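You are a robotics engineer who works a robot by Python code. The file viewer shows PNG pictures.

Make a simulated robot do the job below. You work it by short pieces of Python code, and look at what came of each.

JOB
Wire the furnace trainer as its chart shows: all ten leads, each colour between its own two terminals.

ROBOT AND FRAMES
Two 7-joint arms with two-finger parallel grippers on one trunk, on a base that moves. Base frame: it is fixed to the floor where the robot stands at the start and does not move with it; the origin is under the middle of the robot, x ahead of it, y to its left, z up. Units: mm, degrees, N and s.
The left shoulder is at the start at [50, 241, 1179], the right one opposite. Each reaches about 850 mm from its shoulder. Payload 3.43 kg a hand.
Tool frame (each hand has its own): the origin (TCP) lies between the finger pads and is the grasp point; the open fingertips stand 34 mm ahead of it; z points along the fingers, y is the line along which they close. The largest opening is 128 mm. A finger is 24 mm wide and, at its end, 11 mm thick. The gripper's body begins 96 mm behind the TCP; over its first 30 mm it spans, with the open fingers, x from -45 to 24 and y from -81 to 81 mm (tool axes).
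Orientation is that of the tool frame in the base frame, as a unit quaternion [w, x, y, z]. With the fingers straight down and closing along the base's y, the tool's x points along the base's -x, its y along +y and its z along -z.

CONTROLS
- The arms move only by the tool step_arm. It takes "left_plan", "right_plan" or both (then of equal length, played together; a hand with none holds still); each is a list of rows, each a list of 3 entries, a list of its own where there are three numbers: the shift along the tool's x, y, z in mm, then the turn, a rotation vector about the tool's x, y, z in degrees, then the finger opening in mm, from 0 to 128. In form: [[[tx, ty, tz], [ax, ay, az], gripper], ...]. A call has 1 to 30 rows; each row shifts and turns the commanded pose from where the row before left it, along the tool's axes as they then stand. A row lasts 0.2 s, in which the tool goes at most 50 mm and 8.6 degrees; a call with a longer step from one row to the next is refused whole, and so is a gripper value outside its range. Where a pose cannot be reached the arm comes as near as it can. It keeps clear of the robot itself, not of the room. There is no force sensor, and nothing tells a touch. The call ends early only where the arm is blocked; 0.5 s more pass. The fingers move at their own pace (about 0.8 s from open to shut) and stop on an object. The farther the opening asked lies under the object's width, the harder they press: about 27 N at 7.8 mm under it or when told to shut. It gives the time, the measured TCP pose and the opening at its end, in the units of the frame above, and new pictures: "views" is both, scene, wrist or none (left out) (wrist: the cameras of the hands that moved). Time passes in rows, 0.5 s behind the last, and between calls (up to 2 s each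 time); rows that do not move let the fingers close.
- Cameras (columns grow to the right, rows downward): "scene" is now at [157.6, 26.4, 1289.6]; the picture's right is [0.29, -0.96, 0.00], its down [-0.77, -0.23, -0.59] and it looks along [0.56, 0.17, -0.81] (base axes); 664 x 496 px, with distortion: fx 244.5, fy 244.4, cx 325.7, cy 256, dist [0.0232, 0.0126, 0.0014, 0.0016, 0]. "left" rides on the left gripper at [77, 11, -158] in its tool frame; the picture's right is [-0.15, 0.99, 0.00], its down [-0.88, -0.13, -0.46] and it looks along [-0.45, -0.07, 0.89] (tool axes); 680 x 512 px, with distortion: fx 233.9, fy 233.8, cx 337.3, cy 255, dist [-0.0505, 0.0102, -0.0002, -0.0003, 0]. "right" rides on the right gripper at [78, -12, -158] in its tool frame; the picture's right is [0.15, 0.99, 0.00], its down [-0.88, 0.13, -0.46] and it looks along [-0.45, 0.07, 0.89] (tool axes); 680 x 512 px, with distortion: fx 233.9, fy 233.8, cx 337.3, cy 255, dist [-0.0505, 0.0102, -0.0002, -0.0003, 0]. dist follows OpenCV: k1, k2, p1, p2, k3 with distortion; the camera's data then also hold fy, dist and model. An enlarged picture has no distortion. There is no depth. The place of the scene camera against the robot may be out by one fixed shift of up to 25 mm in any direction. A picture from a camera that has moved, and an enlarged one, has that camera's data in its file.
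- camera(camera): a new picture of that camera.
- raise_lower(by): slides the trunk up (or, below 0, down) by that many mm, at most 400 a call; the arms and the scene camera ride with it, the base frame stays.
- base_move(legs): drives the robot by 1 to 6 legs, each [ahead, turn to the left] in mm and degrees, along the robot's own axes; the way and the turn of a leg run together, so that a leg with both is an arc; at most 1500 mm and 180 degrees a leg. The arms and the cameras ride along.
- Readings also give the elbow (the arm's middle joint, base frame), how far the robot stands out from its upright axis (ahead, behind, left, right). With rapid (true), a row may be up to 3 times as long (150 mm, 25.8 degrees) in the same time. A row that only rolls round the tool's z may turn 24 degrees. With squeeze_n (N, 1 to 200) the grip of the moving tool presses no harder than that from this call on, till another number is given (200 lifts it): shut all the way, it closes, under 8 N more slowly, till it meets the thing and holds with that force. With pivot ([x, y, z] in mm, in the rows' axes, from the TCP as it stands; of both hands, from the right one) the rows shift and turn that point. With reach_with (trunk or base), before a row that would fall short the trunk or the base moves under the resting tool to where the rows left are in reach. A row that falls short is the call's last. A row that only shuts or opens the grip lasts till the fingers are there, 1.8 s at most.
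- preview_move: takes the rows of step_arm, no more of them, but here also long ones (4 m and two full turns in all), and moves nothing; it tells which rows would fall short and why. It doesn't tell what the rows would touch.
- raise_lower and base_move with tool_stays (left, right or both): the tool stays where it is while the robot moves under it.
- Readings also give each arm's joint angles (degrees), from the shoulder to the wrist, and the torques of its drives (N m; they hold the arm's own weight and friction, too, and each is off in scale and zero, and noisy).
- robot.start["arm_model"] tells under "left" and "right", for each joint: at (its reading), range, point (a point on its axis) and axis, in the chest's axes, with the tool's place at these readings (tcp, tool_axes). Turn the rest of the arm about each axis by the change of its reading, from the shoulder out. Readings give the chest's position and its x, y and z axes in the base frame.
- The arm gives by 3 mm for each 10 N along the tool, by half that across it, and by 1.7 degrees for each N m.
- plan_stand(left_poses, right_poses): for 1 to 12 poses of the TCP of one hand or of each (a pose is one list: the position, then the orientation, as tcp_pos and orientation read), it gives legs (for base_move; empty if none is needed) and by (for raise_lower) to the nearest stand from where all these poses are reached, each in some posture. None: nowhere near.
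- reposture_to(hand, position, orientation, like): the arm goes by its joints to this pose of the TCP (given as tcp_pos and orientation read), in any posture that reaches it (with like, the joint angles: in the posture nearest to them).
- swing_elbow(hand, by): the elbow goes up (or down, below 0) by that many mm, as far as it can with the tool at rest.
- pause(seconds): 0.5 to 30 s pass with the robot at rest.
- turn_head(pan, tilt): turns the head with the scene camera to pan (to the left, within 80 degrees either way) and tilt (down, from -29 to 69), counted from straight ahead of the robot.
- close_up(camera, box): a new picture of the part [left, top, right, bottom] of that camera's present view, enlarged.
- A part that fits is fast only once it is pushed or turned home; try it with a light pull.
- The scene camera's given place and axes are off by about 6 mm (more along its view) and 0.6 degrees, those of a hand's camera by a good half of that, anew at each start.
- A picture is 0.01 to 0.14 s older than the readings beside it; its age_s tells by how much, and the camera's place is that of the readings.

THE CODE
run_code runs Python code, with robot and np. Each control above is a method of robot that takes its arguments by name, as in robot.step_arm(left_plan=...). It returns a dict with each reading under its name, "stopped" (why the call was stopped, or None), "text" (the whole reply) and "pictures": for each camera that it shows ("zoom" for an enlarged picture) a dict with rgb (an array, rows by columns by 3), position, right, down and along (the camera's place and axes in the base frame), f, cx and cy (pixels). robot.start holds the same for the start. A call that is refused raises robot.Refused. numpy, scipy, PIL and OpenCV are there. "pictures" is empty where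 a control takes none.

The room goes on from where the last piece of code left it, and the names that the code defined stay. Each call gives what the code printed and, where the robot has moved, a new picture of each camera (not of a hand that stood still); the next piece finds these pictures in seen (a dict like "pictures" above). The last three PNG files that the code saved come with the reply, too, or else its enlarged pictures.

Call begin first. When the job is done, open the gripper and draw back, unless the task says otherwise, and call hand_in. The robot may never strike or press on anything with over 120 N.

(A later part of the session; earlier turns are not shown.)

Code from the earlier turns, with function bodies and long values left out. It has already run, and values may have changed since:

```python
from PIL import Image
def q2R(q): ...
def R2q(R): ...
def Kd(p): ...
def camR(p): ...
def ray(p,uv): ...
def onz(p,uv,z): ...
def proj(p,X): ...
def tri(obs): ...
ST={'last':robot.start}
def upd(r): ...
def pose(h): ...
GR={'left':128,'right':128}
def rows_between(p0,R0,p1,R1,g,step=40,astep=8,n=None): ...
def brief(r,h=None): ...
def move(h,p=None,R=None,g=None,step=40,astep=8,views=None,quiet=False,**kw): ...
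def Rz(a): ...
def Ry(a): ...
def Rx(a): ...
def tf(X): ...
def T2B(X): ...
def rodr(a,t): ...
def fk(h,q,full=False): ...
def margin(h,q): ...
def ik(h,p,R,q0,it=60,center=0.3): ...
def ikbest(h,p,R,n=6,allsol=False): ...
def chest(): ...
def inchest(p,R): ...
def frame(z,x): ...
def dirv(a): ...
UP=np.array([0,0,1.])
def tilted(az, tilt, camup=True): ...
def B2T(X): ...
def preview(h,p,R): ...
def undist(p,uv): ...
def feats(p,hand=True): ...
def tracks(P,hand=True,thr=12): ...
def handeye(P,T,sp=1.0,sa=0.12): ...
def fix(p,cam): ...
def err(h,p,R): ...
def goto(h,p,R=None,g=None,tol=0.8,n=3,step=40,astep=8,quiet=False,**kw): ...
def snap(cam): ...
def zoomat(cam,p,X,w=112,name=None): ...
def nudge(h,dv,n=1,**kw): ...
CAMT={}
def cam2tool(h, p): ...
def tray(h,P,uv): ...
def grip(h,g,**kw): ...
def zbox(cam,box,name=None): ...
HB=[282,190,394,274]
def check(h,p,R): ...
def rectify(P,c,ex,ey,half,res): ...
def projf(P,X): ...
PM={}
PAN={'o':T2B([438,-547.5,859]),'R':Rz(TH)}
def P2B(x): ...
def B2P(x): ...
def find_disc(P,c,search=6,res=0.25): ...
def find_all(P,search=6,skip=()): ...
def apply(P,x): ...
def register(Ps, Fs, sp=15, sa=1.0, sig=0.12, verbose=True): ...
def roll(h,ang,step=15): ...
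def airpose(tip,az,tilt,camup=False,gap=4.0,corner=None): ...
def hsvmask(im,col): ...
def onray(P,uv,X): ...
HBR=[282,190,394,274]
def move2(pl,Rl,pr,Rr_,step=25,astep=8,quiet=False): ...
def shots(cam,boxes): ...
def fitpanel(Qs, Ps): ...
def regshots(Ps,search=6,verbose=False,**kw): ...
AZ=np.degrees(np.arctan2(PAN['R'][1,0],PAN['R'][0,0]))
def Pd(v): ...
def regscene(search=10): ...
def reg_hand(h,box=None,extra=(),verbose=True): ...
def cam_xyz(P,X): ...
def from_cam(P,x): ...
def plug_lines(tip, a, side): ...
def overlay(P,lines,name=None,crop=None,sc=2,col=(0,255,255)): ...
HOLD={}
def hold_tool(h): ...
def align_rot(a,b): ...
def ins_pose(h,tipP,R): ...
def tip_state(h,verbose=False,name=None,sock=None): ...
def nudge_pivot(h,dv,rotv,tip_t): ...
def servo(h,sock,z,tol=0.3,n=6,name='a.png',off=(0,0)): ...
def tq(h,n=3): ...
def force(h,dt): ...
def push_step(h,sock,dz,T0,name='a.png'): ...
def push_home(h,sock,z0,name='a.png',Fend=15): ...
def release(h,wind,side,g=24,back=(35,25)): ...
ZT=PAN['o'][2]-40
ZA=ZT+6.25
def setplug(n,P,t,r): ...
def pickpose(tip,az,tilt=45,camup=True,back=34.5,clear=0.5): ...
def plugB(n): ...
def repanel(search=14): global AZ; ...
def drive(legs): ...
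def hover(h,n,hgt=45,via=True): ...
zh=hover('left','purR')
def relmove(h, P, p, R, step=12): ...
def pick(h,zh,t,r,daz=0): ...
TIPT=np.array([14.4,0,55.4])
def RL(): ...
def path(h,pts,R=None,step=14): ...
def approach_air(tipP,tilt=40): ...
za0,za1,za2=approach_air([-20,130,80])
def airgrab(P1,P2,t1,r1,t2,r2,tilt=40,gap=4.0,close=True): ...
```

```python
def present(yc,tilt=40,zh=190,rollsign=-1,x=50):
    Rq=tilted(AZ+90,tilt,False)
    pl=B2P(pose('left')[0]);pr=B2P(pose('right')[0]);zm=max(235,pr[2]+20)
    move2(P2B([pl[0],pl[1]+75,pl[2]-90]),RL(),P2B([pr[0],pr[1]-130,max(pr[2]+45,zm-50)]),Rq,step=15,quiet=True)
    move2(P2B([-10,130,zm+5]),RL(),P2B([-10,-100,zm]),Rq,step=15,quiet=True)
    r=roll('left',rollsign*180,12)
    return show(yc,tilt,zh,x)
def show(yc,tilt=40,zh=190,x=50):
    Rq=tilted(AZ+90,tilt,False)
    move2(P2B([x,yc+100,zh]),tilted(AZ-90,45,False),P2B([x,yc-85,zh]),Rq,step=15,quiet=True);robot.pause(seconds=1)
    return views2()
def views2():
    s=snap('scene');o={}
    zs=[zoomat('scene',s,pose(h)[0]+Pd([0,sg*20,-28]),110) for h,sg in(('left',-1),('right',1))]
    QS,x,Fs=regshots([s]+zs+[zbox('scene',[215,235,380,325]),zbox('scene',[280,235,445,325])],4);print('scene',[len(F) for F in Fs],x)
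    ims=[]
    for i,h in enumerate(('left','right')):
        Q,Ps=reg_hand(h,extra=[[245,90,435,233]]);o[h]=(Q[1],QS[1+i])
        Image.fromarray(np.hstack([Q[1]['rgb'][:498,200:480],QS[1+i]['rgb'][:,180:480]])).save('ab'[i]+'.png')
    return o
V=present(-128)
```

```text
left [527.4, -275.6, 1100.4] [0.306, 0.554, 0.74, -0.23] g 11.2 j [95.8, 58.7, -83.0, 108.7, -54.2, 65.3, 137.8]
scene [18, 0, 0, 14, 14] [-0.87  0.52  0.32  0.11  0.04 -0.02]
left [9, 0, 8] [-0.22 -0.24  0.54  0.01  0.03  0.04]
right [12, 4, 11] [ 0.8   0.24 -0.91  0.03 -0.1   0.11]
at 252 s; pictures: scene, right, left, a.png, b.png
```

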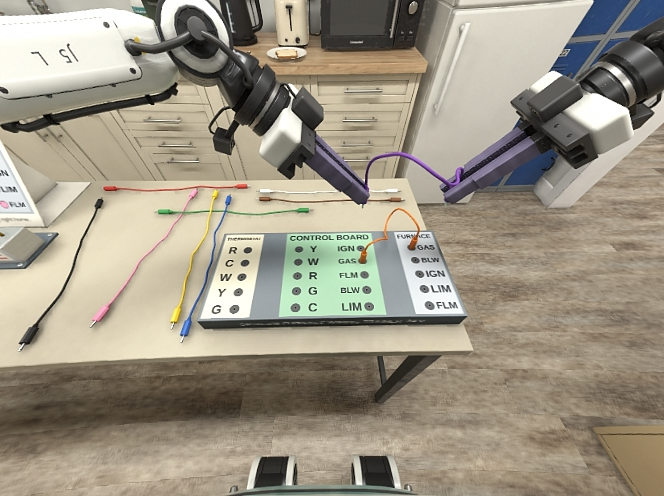

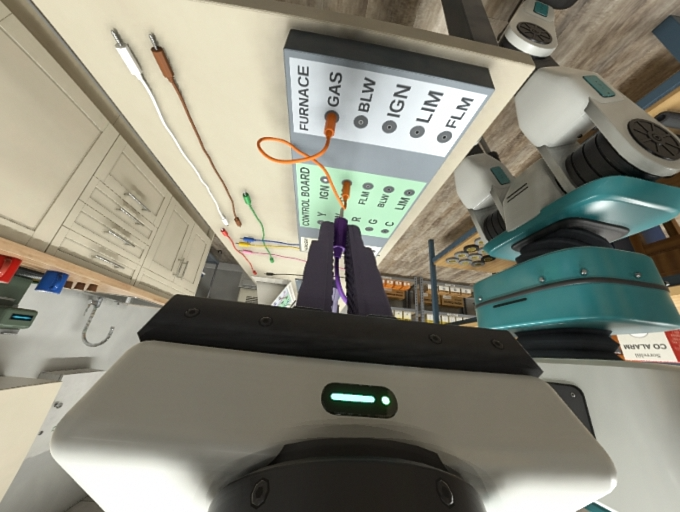

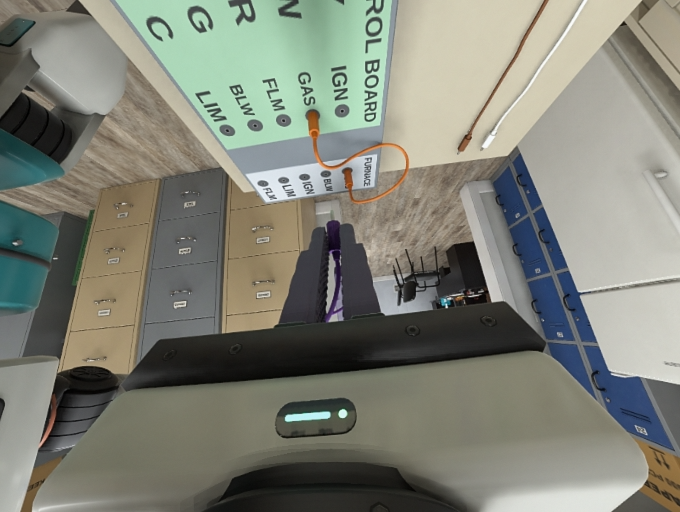

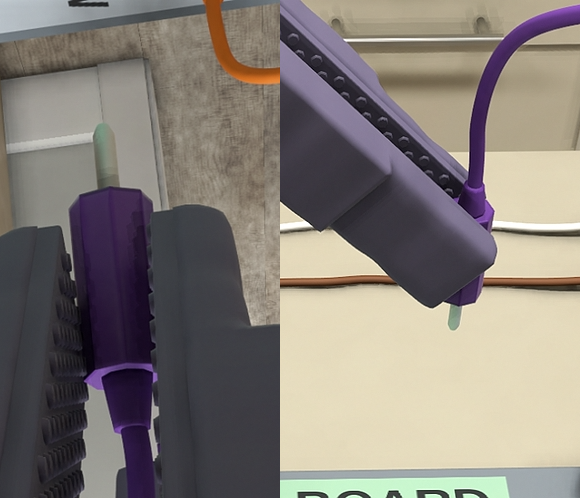

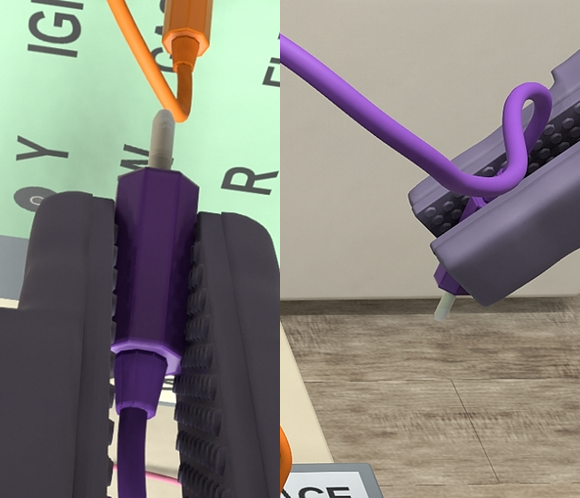

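```python
def flip(yc,tilt=40,ang=28,zh=200,spread=145):
    Rq=tilted(AZ+90,tilt,False);Rl=tilted(AZ-90,45,False);D=PAN['R']@Ry(ang)@PAN['R'].T
    move2(P2B([0,yc+spread+10,zh]),Rl,P2B([0,yc-spread,zh]),Rq,step=15,quiet=True)
    move2(P2B([0,yc+spread+10,zh]),D@Rl,P2B([0,yc-spread,zh]),D@Rq,step=15,astep=5,quiet=True)
    move2(P2B([0,yc+100,zh]),D@Rl,P2B([0,yc-85,zh]),D@Rq,step=10,quiet=True)
    Image.fromarray(snap('scene')['rgb']).save('c.png')
flip(-100);V=show(-128)
```

```text
scene [18, 0, 0, 14, 14] [-0.79  0.51  0.38  0.11  0.04 -0.02]
left [8, 0, 8] [-0.43 -0.22 -0.61 -0.06 -0.12  0.02]
right [11, 4, 11] [-0.45  0.22 -1.41  0.01 -0.01 -0.05]
at 260 s; pictures: scene, left, c.png, a.png, b.png
```

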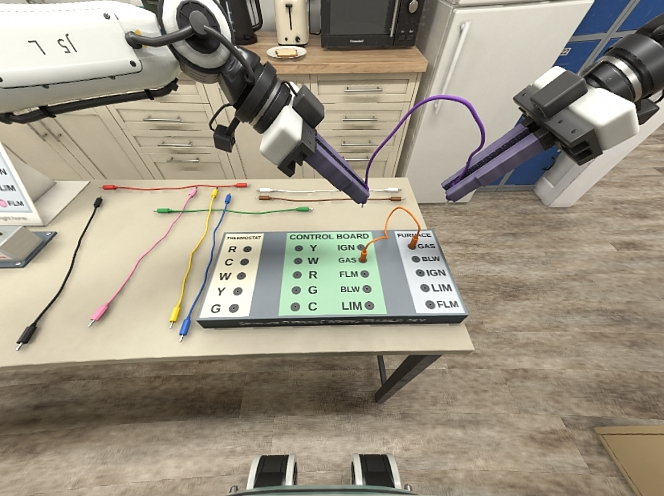

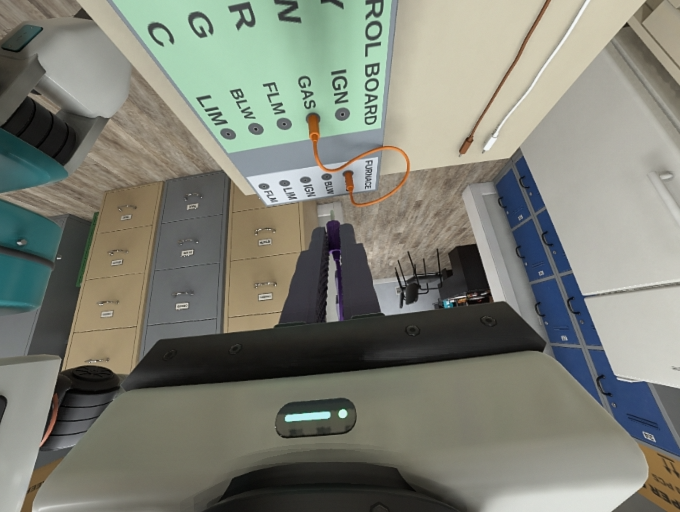

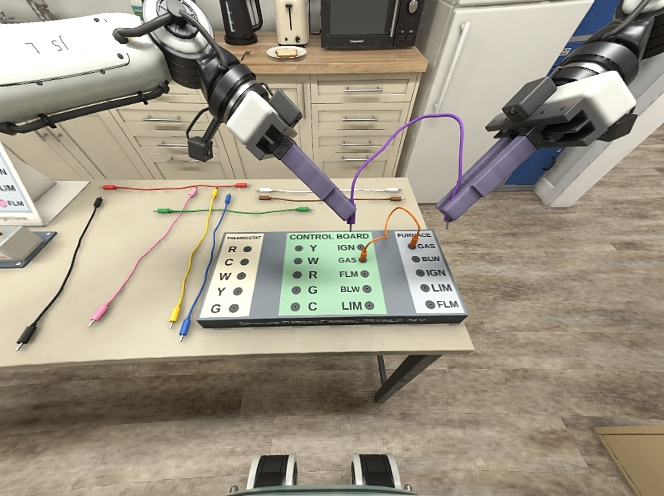

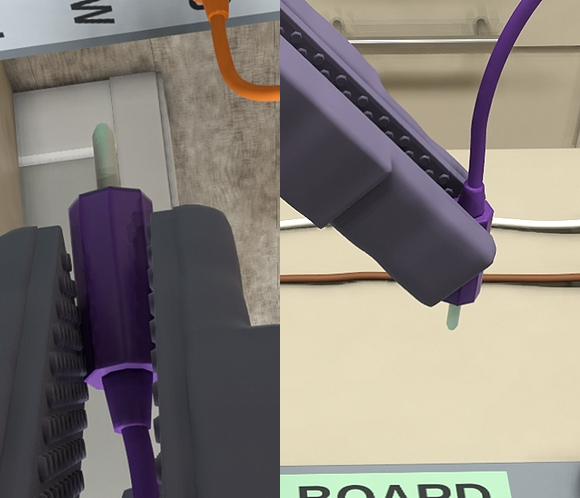

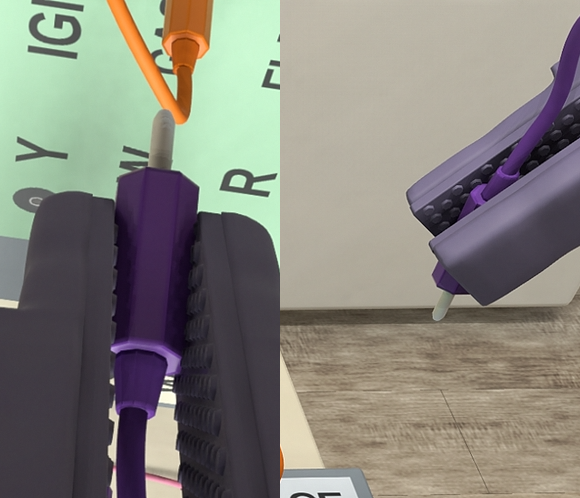

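```python
def sethold(V,h,t1,r1,t2,r2):
    Q,Sz=V[h];t1=(t1[0]+200,t1[1]);r1=(r1[0]+200,r1[1]);t2=(t2[0]-100,t2[1]);r2=(r2[0]-100,r2[1])
    t,e=tri([(Q,t1),(Sz,t2)]);r_,e2=tri([(Q,r1),(Sz,r2)]);t=onray(Q,t1,t);r_=onray(Q,r1,r_);a=(t-r_)/np.linalg.norm(t-r_)
    p0,R0=cam2tool(h,Q);print(h,e,e2,'len',np.linalg.norm(t-r_).round(1),'lean',np.degrees(a@PAN['R'])[:2].round(1),'tool',R0.T@(t-p0),R0.T@a)
    HOLD[h]=(cam_xyz(Q,t),a@camR(Q));assert max(e+e2)<1.5
sethold(V,'left',(101,123),(133,426),(452,330),(475,188));sethold(V,'right',(164,109),(136,408),(437,320),(507,174))
def over(sl,sr,zl,zr,tilt=40,offl=(0,0),offr=(0,0),step=12):
    pl,Rl=ins_pose('left',PM[sl]+[offl[0],offl[1],zl],tilted(AZ-90,45,False));pr,Rq=ins_pose('right',PM[sr]+[offr[0],offr[1],zr],tilted(AZ+90,tilt,False))
    return move2(pl,Rl,pr,Rq,step=step,quiet=True)
over('CR.IGN','F.IGN',120,120,offr=(0,-15));over('CR.IGN','F.IGN',55,85,offl=(0,10),offr=(0,-15))
zbox('left',[245,125,435,268],'a.png');zbox('scene',[300,160,480,295],'b.png')
```

```text
left [0.2, 0.2] [0.5, 0.5] len 49.9 lean [-0.1  0.4] tool [16.09 -0.2  58.51] [0.71 0.01 0.71]
right [0.4, 0.4] [0.3, 0.3] len 49.4 lean [ 0.4 -0.7] tool [20.56  0.8  48.62] [ 0.65 -0.    0.76]
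at 263 s; pictures: scene, right, left, a.png, b.png
```

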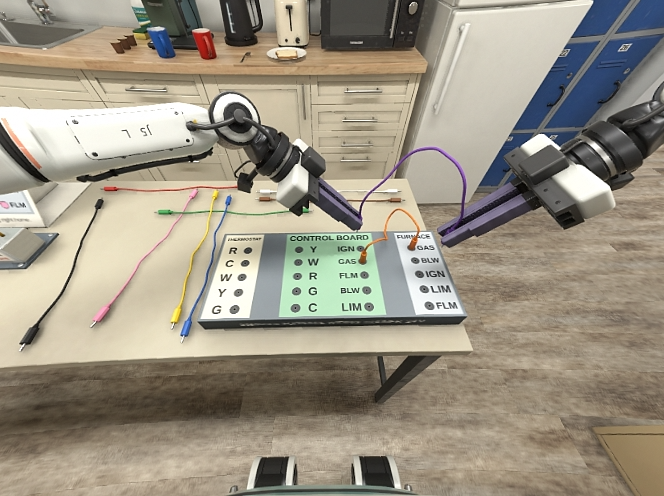

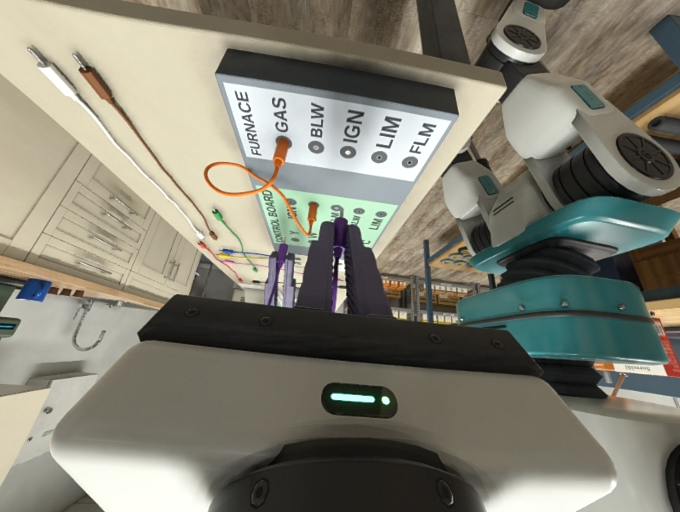

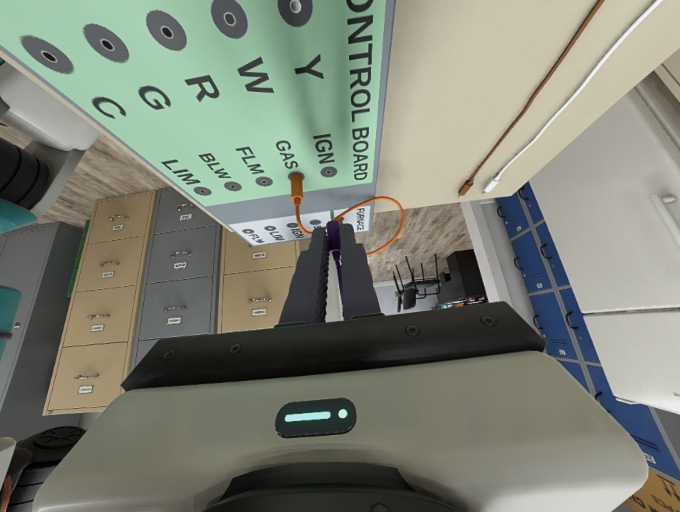

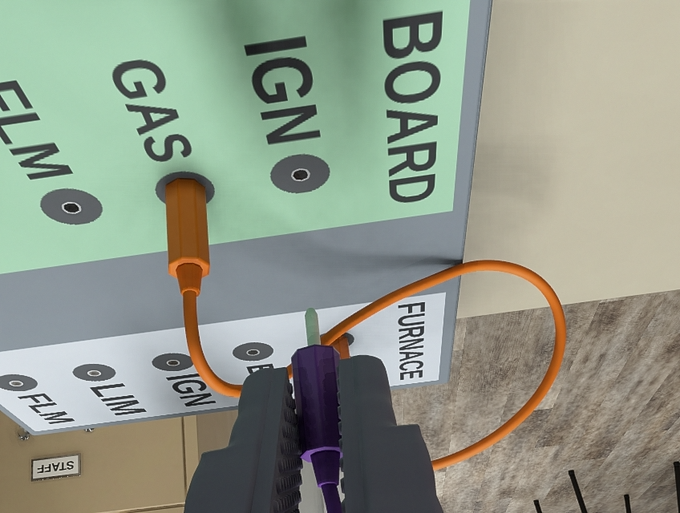

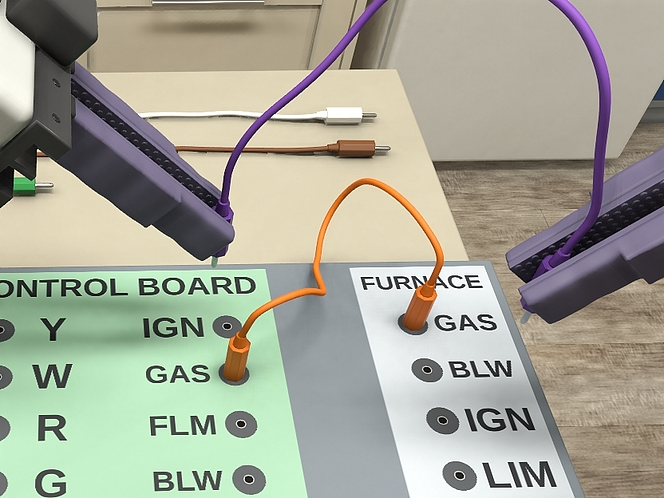

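```python
def push_home(h,sock,z0,name='a.png',Fend=15):
    T0=tq(h);cmd=0;z=z0;log=[]
    for i in range(16):
        dz=(z0+1 if i==0 else 3 if z>-13.0 else 2.5)
        nudge(h,[0,0,-dz],max(1,int(dz/2)));F=force(h,tq(h,2)-T0);tp,a,Q,loc=tip_state(h,name=name);e=tp-PM[sock];zp=z;z=e[2];cmd+=dz
        log.append('(%.1f %.1f %.1f|%.0f %.0f %.0f)'%(*e,*F));out=None
        if z>-4 and (F[2]>6 or np.hypot(F[0],F[1])>6): log.append('MISS');break
        if F[2]>Fend and z<-13.0 and zp-z<0.4: out=cmd-(z0-z);break
        if F[2]>23: log.append('STUCK');break
    print(h,sock,' '.join(log),'g',ST['last'][h+'_grip_width']);return out
def insert(h,sock,name='a.png',rel=True,tol=0.45):
    p,R=ins_pose(h,PM[sock]+[0,0,16],pose(h)[1]);move(h,p,R,step=10,quiet=True);robot.pause(seconds=0.5)
    tp,Q=servo(h,sock,4.5,tol=tol,n=7,name=name)
    if np.linalg.norm((tp-PM[sock])[:2])>0.9: raise RuntimeError('not aligned')
    w=push_home(h,sock,tp[2],name)
    if w is None: raise RuntimeError('not home')
    if rel: release(h,w,1 if h=='left' else -1,g=21)
    return w
insert('left','CR.IGN','a.png');nudge('left',Pd([0,70,70]),5)
insert('right','F.IGN','b.png');nudge('right',Pd([0,-70,90]),5)
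zbox('scene',[300,160,480,325],'c.png');
```

```text
left tip-sock [-0.    3.32 15.89] lean [0.2 0.4] loc [ 0.05 -0.21]
  left tip-sock [ 0.17 -0.15  4.09] lean [0.2 0.4] loc None
left CR.IGN (0.3 -1.0 -0.5|0 -0 -0) (0.2 -0.8 -3.1|-0 1 1) (0.2 -0.8 -4.7|-0 1 3) (0.2 -0.8 -7.4|-0 0 3) (0.2 -0.8 -9.0|-2 1 7) (0.3 -0.8 -9.8|-2 2 9) (0.3 -0.9 -13.2|-3 2 9) (0.4 -0.9 -14.3|-2 1 10) (0.4 -0.9 -14.3|-3 1 13) (0.5 -1.1 -14.4|-4 2 17) g 11.2
  right tip-sock [-1.39 -1.71 16.34] lean [ 0.5 -0.1] loc None
  right tip-sock [-0.01 -0.05  4.35] lean [ 0.5 -0.1] loc None
right F.IGN (0.6 -0.2 -0.6|0 0 -0) (0.1 0.3 -3.3|-3 -1 2) (0.1 0.3 -4.8|-4 -1 4) (0.1 0.3 -7.5|-3 1 4) (0.1 0.3 -9.0|-4 -2 7) (0.1 0.3 -11.8|-4 -2 9) (0.1 0.4 -14.1|-4 -0 9) (0.1 0.4 -14.2|-5 -2 12) (0.1 0.4 -14.2|-7 -4 18) g 11.0
at 312 s; pictures: scene, right, left, a.png, b.png, c.png
```

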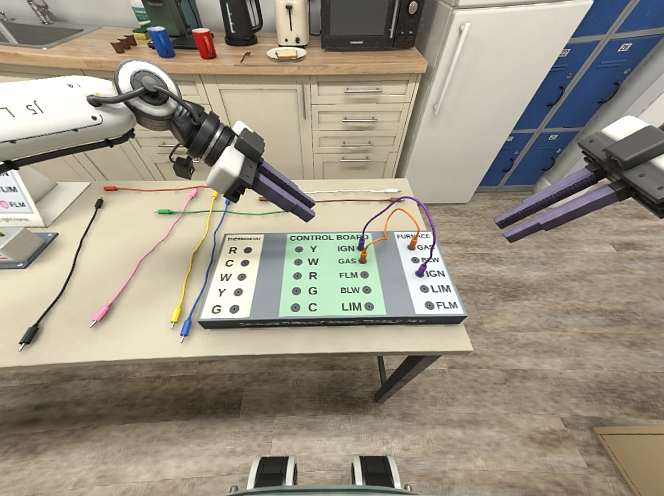

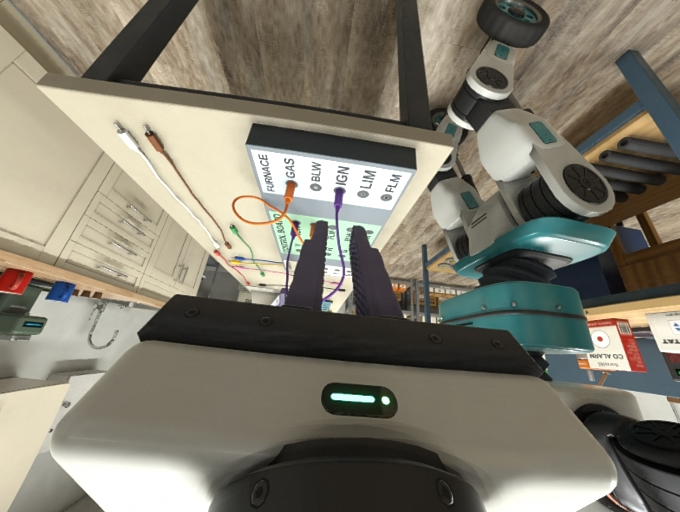

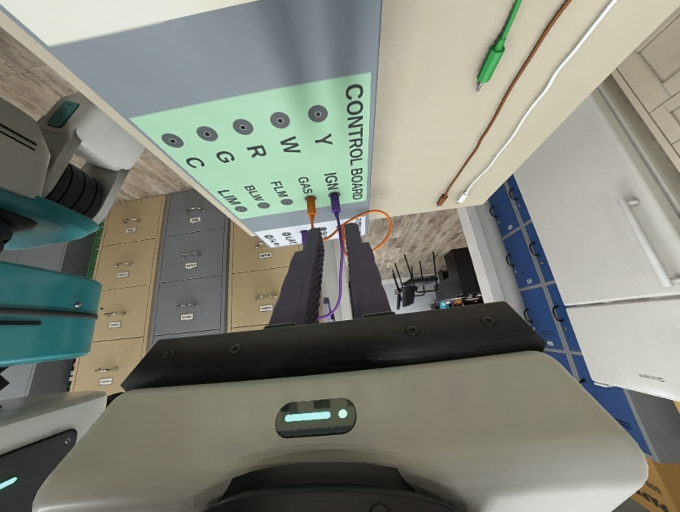

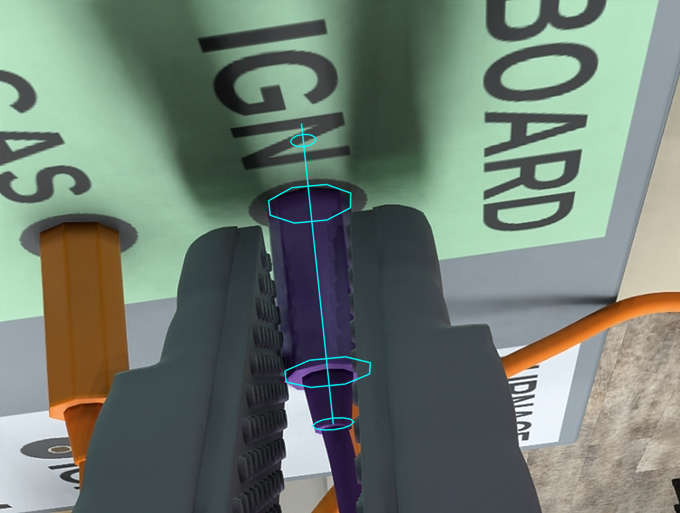

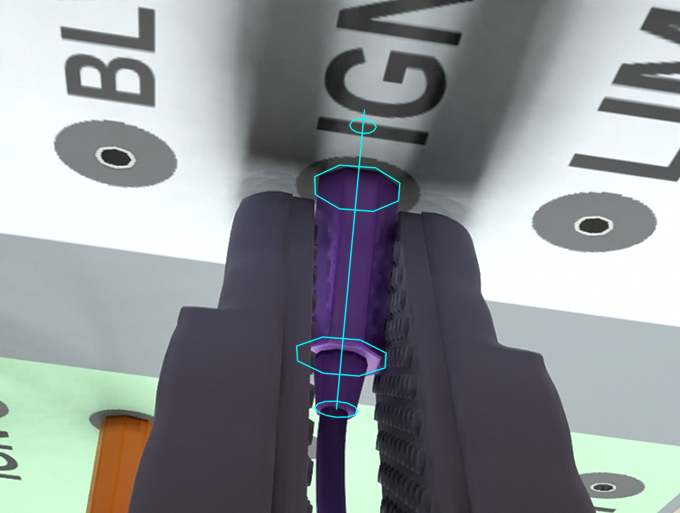

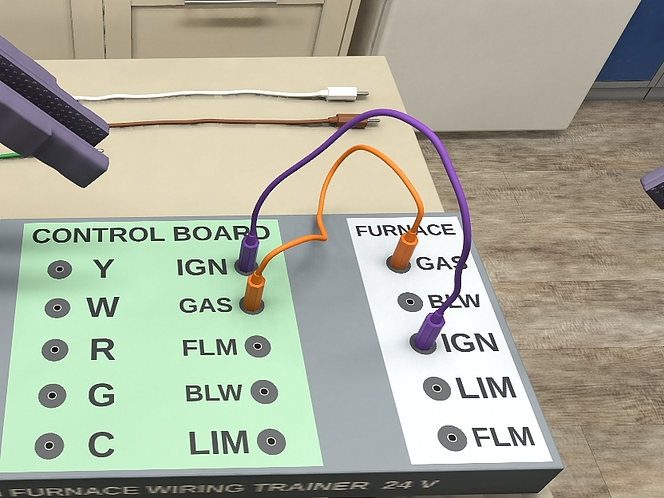

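```python
s=seen['scene'];s=fix(s,'scene')
print('stand',B2P(onz(s,(38,228),ZT)),B2P(onz(s,(88,183),ZT)),'plate',B2P(onz(s,(54,233),ZT)),B2P(onz(s,(22,269),ZT)),'valve top',B2P(onz(s,(35,230),ZT+55)))
move('left',P2B([0,220,230]),tilted(AZ-90,45,False),quiet=True)
r=roll('left',180)
t,az=plugB('blkF');p,R=pickpose(t,az);print(ikbest('left',*inchest(p,R),allsol=True)[:3])
pv=P2B([120,480,210]);check('left',pv,R)
```

```text
stand [188.   734.69 -40.  ] [378.38 723.44 -40.  ] plate [170.12 687.86 -40.  ] [ 60.63 681.58 -40.  ] valve top [126.5  651.98  15.  ]
left [512.3, -187.1, 1089.3] [0.231, 0.737, -0.556, 0.308] g 20.6 j [77.0, 65.6, -60.7, 102.0, -55.8, 80.1, -52.0]
[(20.41046334277506, array([ 70.87,  44.35, -89.15,  22.41, -70.46,  28.57, -17.61])), (20.407183718733663, array([  61.67,   41.45,  -44.46,   22.41, -108.9 ,   36.14,  -17.54])), (11.434941385961992, array([  73.66,   44.2 , -101.38,   22.5 ,  121.42,  -26.69,  160.57]))]
left every row is in reach
at 317 s; pictures: scene, left
```

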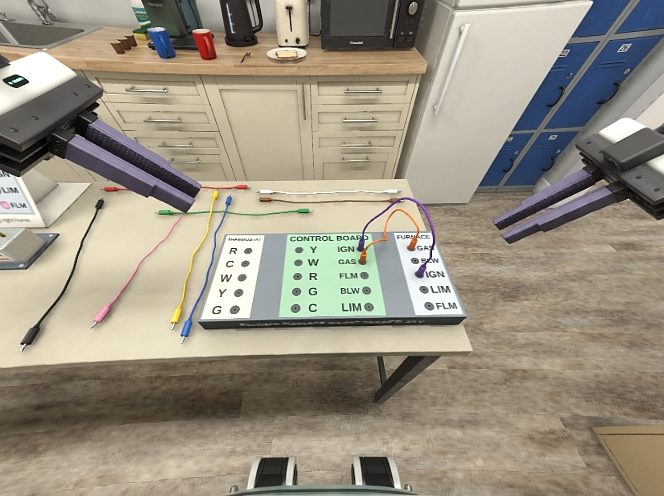

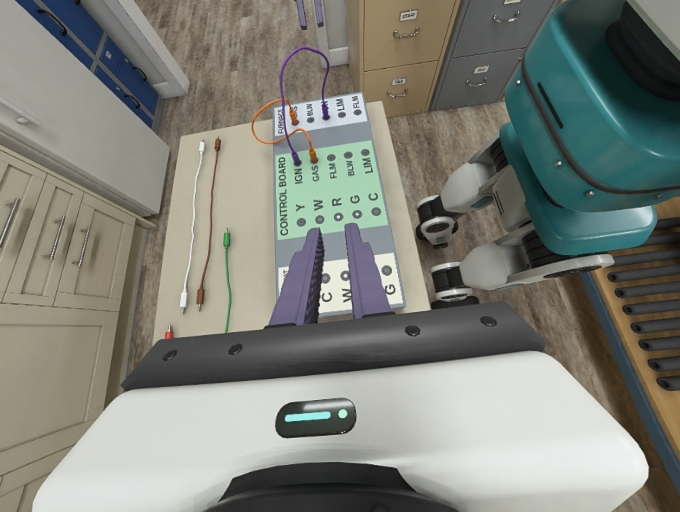

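```python
move('left',pv,R,g=30,step=25)
move('left',p+[0,0,110],R,step=20)
zh=hover('left','blkF',via=False);print(ST['last']['left_elbow'])
```

```text
left [553.9, 96.2, 1070.3] [-0.1, 0.892, 0.241, 0.368] g 29.3 j [73.6, 78.4, -60.4, 107.0, -119.6, 70.5, 44.1]
left [642.5, 277.3, 965.1] [-0.098, 0.893, 0.235, 0.371] g 29.3 j [72.8, 53.1, -61.9, 40.7, -106.4, 46.2, -1.4]
left err [ 1.23 -0.65 -1.48] [-0.18  0.01 -0.34] g 29.3 j [66.6, 49.6, -61.2, 34.8, -103.8, 38.7, -4.8]
[258.8, 16.4, 1106.5]
at 324 s; pictures: scene, left, a.png
```

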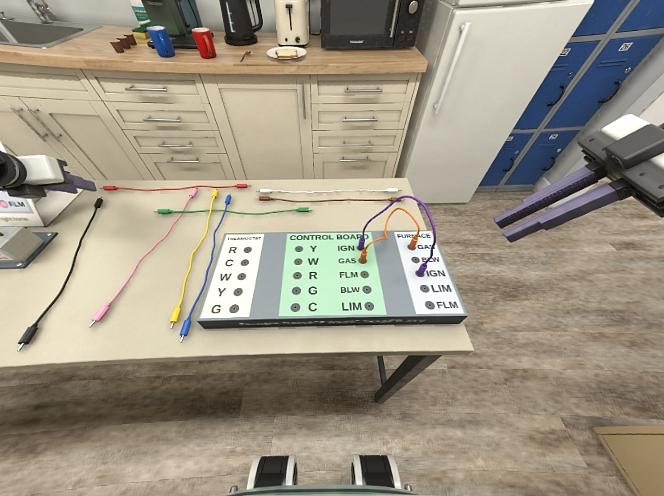

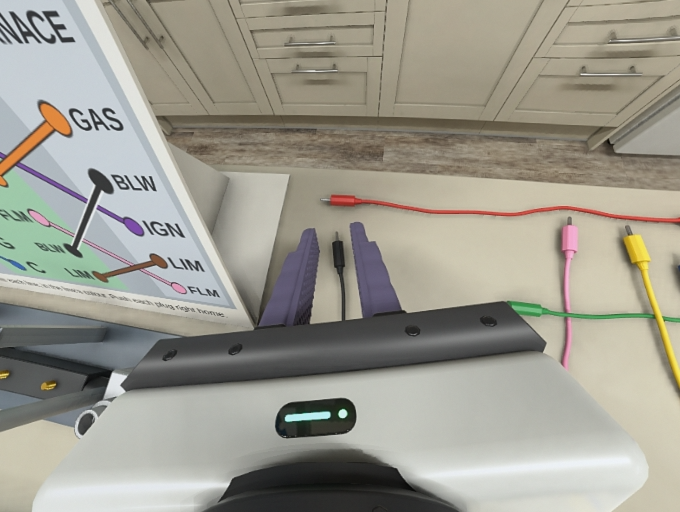

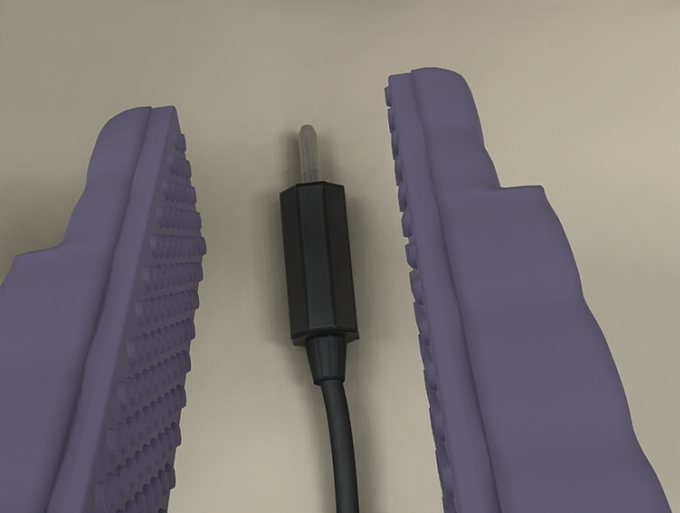

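```python
zg=pick('left',zh,(307,124),(330,380));Image.fromarray(zg['rgb']).save('c.png')
path('left',[[230,570,130]],tilted(AZ+5,45,True))
path('left',[[90,500,340]],tilted(AZ-40,50,True))
path('left',[[20,440,480]],RL())
path('left',[[-20,75,480]],RL(),step=16)
za0,za1,za2=approach_air([-20,130,80])
```

```text
len 49.5 tip [304.12 644.54 -33.75] az 12.5
corr [ 0.6   0.49 -1.03]
touch 3 [-1.19 -0.04  2.32] [ 1.54 -1.81  0.35]
grip 11.0
left [227.83 573.78 129.37] [70.0, 63.3, -62.0, 63.4, -104.9, 49.7, 3.8]
left [ 92.08 497.05 342.27] [83.4, 75.1, -45.9, 71.9, -71.0, 87.1, -37.5]
SHORT [20, 440, 480] 39.61736424994975 ['left hand out of reach, approached as far as the arm can: row 10 (row 10: joint 3, 6 at its end (1 is at the shoulder); short by 12.0 mm and 4.0 degrees)']
Traceback (most recent call last):
  File "code61", line 5, in <module>
    path('left',[[20,440,480]],RL())
    ~~~~^^^^^^^^^^^^^^^^^^^^^^^^^^^^
  File "code53", line 7, in path
    if e>8 or r['stopped']: print('SHORT',p,e,[l for l in r['text'].split('\n') if 'reach' in l or 'block' in l]);raise RuntimeError
                                                                                                                  ^^^^^^^^^^^^^^^^^^
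RuntimeError
at 344 s; pictures: scene, left, a.png, b.png, c.png
```

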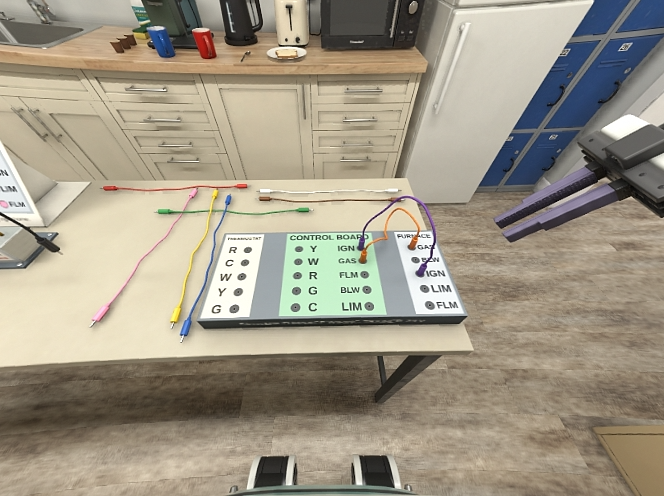

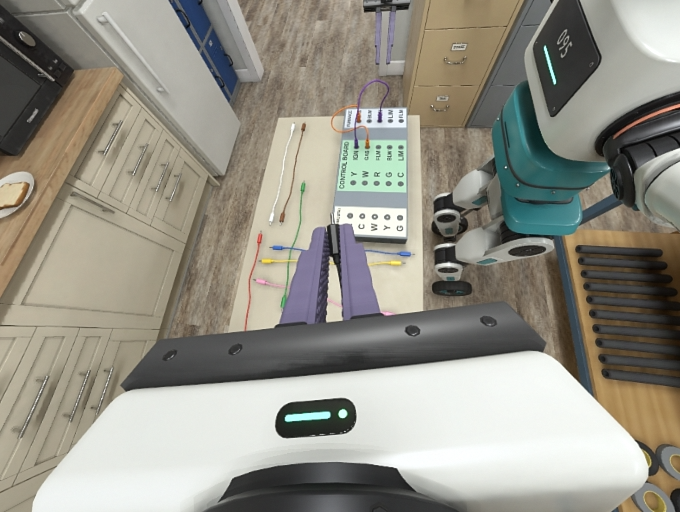

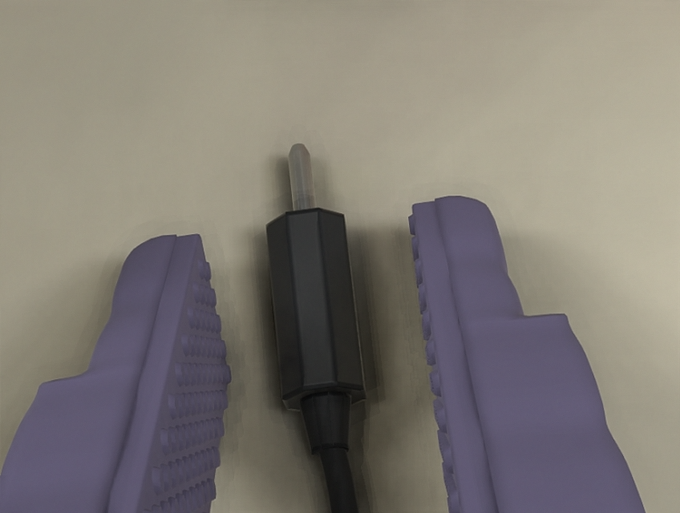

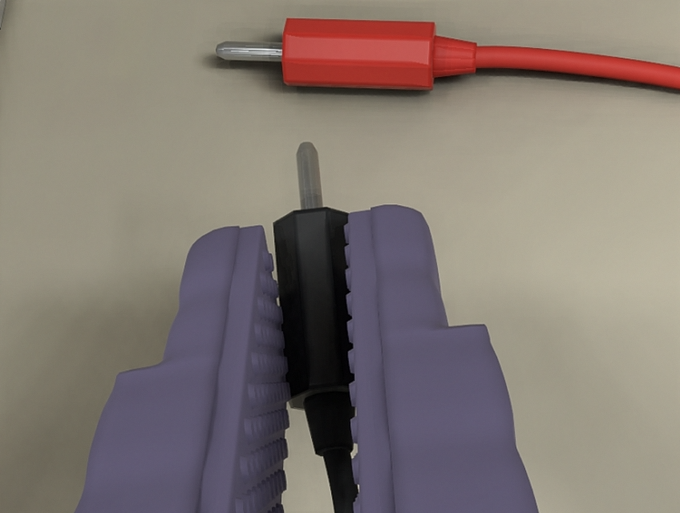

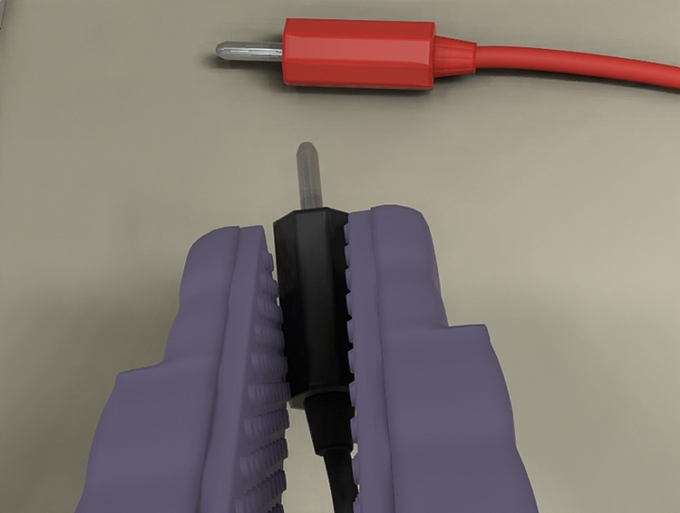

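```python
TIPT=np.array([15.0,0,56.0])
brief(ST['last'],'left');print(B2P(pose('left')[0]),ST['last']['left_elbow'])
Rt=tilted(AZ-85,58,True)
check('left',P2B([10,260,470]),Rt)
path('left',[[10,260,470]],Rt)
check('left',P2B([-20,75,480]),RL())
```

```text
left [480.8, 47.7, 1306.3] [0.196, 0.788, -0.474, 0.339] g 11.0 j [141.2, 46.3, -144.4, 28.8, -12.1, 116.1, -83.9]
[ 35.49 454.34 446.47] [215.9, -5.7, 1344.0]
left every row is in reach
left [ 11.23 258.46 469.27] [143.3, 57.8, -118.1, 75.4, -16.1, 86.3, -58.2]
left every row is in reach
at 348 s; pictures: scene, left
```

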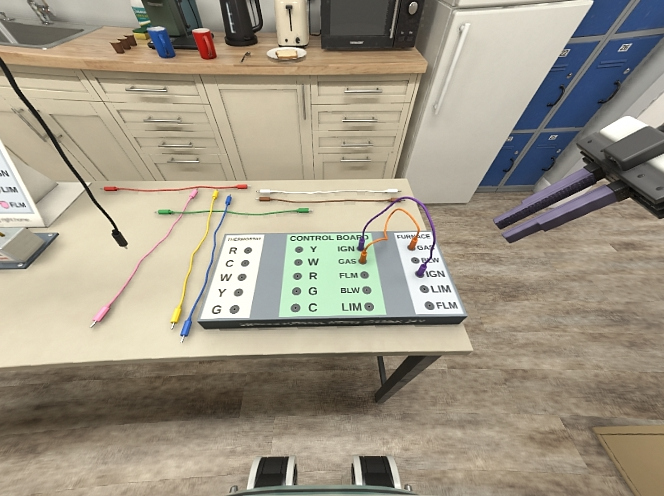

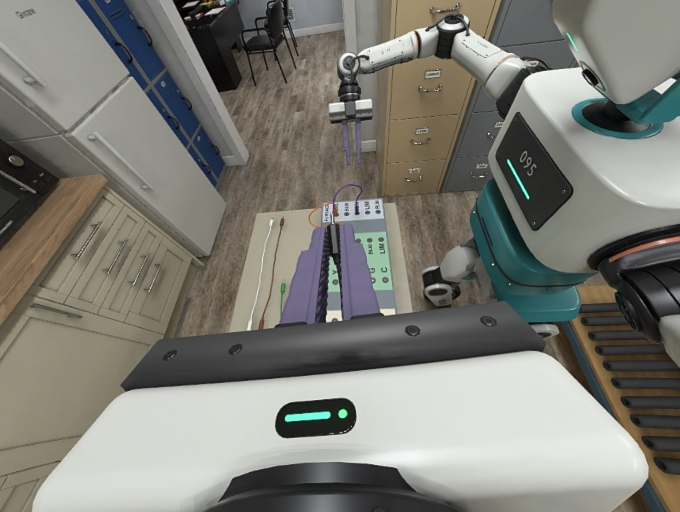

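```python
def RH(): return tilted(AZ-90,55,True)
def approach_air(tipP,tilt=40):
    pq,Rq=airpose(P2B(tipP),AZ+90,tilt,corner=10,gap=5)
    cur=B2P(pose('right')[0]);zc=max(300,B2P(pq)[2]+70)
    if cur[1]<-100 and cur[2]<zc-20: move('right',P2B([cur[0],cur[1]-20,zc]),tilted(AZ+90,45,False),quiet=True)
    pv=B2P(pq)+[0,-170,0];pv[2]=zc
    move('right',P2B(pv),Rq,g=44,quiet=True);move('right',pq+Pd([0,-70,10]),Rq,step=20)
    robot.pause(seconds=4)
    return airviews(tipP)
def airviews(tipP):
    Rc=snap('right');s=snap('scene');c=P2B(tipP)+[0,0,25]
    z1=zoomat('right',Rc,c,140,'a.png');z3=zoomat('scene',s,c+Pd([0,-20,0]),130,'b.png')
    Q,x,Fs=regshots([s,z3],4);QR,x2,Fs2=regshots([Rc,z1],5,sp=1.5,sa=0.2);print('reg',len(Fs[0]),x,len(Fs2[0]),x2)
    return z1,QR[1],Q[1]
check('left',P2B([-10,90,565]),RH())
path('left',[[-10,90,565]],RH())
za0,za1,za2=approach_air([-10,145,160])
```

```text
left every row is in reach
left [ -9.07  92.05 565.97] [146.7, 32.7, -113.0, 64.9, -7.3, 82.9, -47.5]
right [546.0, -341.3, 1080.9] [-0.206, 0.753, -0.563, -0.273] g 43.6 j [118.3, 28.4, -110.3, 101.9, -45.0, 44.3, 145.2]
reg 18 [ 1.4   3.77 -0.15  0.44 -0.15  0.01] 10 [ 0.97 -0.11 -1.51 -0.12  0.03  0.1 ]
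at 363 s; pictures: scene, right, left, a.png, b.png
```

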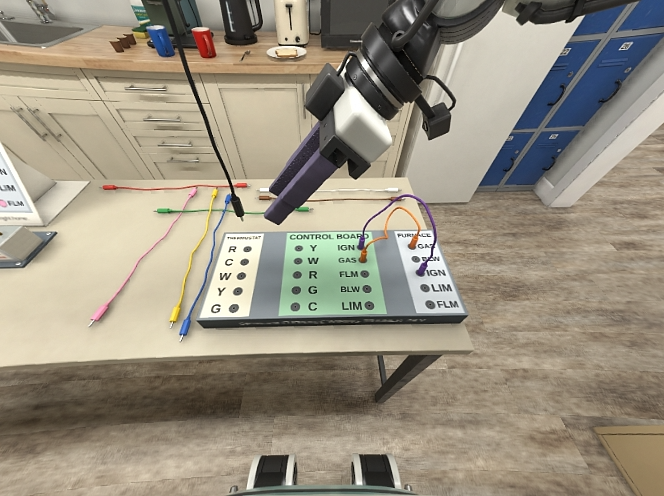

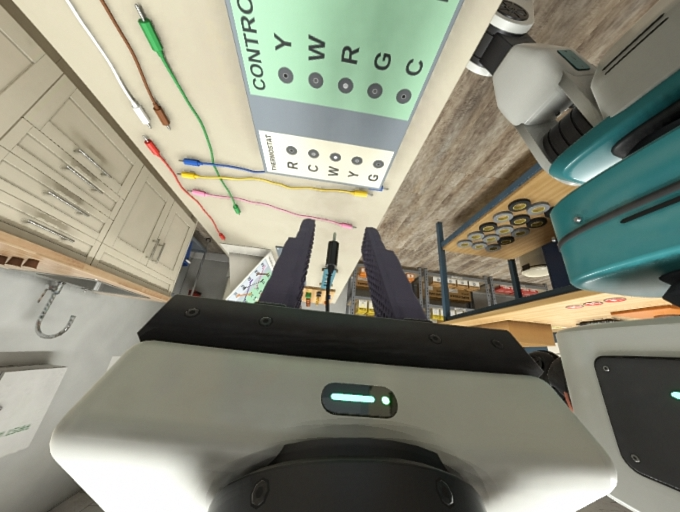

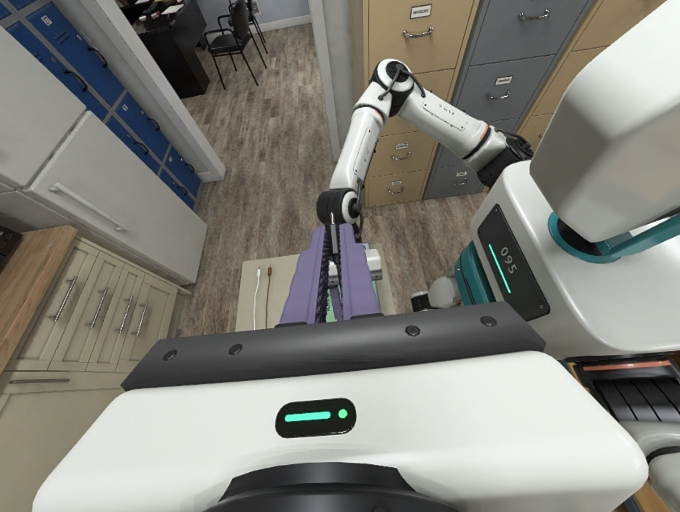

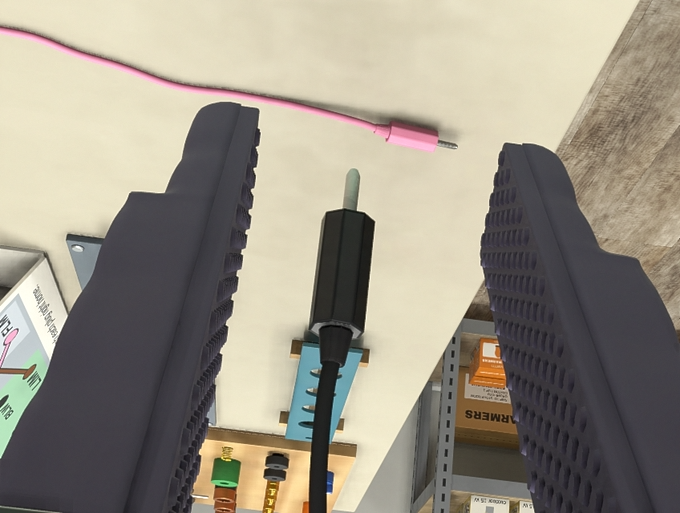

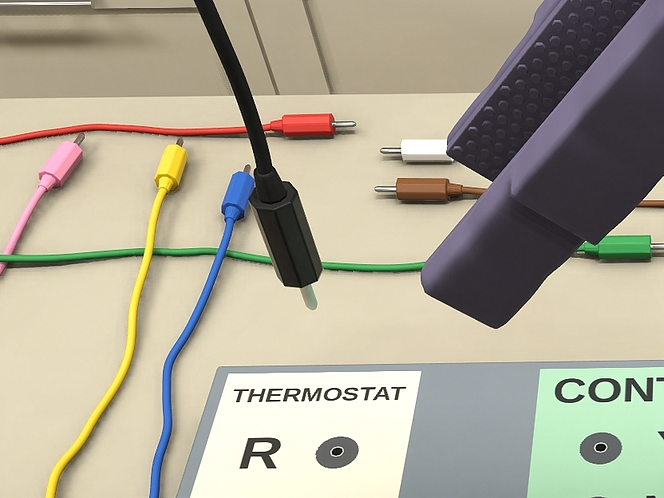

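```python
airgrab(za1,za2,(354,168),(331,362),(313,310),(265,172),gap=5)
Image.open('b.png').save('c.png')
def present(yc,tilt=40,zh=260,rollsign=-1,x=20,zm=290):
    Rq=tilted(AZ+90,tilt,False)
    pl=B2P(pose('left')[0]);pr=B2P(pose('right')[0])
    move2(P2B([pl[0],pl[1]+75,pl[2]-90]),RL(),P2B([pr[0],pr[1]-130,pr[2]+45]),Rq,step=15,quiet=True)
    move2(P2B([-10,150,zm+5]),RL(),P2B([-10,-80,zm]),Rq,step=15,quiet=True)
    r=roll('left',rollsign*180,12)
    return show(yc,tilt,zh,x)
V=present(-100)
```

```text
tip [-10.52 136.84 164.49] [0.9, 0.9] [1.0, 1.0] len 49.9 lean [-0.5  0.7]
grip 10.8
left [520.8, -256.9, 1153.8] [0.301, 0.556, 0.741, -0.228] g 11.0 j [137.3, 54.0, -125.0, 103.3, -27.2, 62.2, 122.3]
scene [18, 0, 0, 14, 13] [-0.77  0.31  0.34  0.09  0.04 -0.02]
left [9, 0, 8] [-1.6  -0.14 -0.72  0.05 -0.11  0.03]
right [16, 6, 12] [ 1.94  0.59 -1.26 -0.07 -0.26  0.01]
at 381 s; pictures: scene, right, left, c.png, a.png, b.png
```

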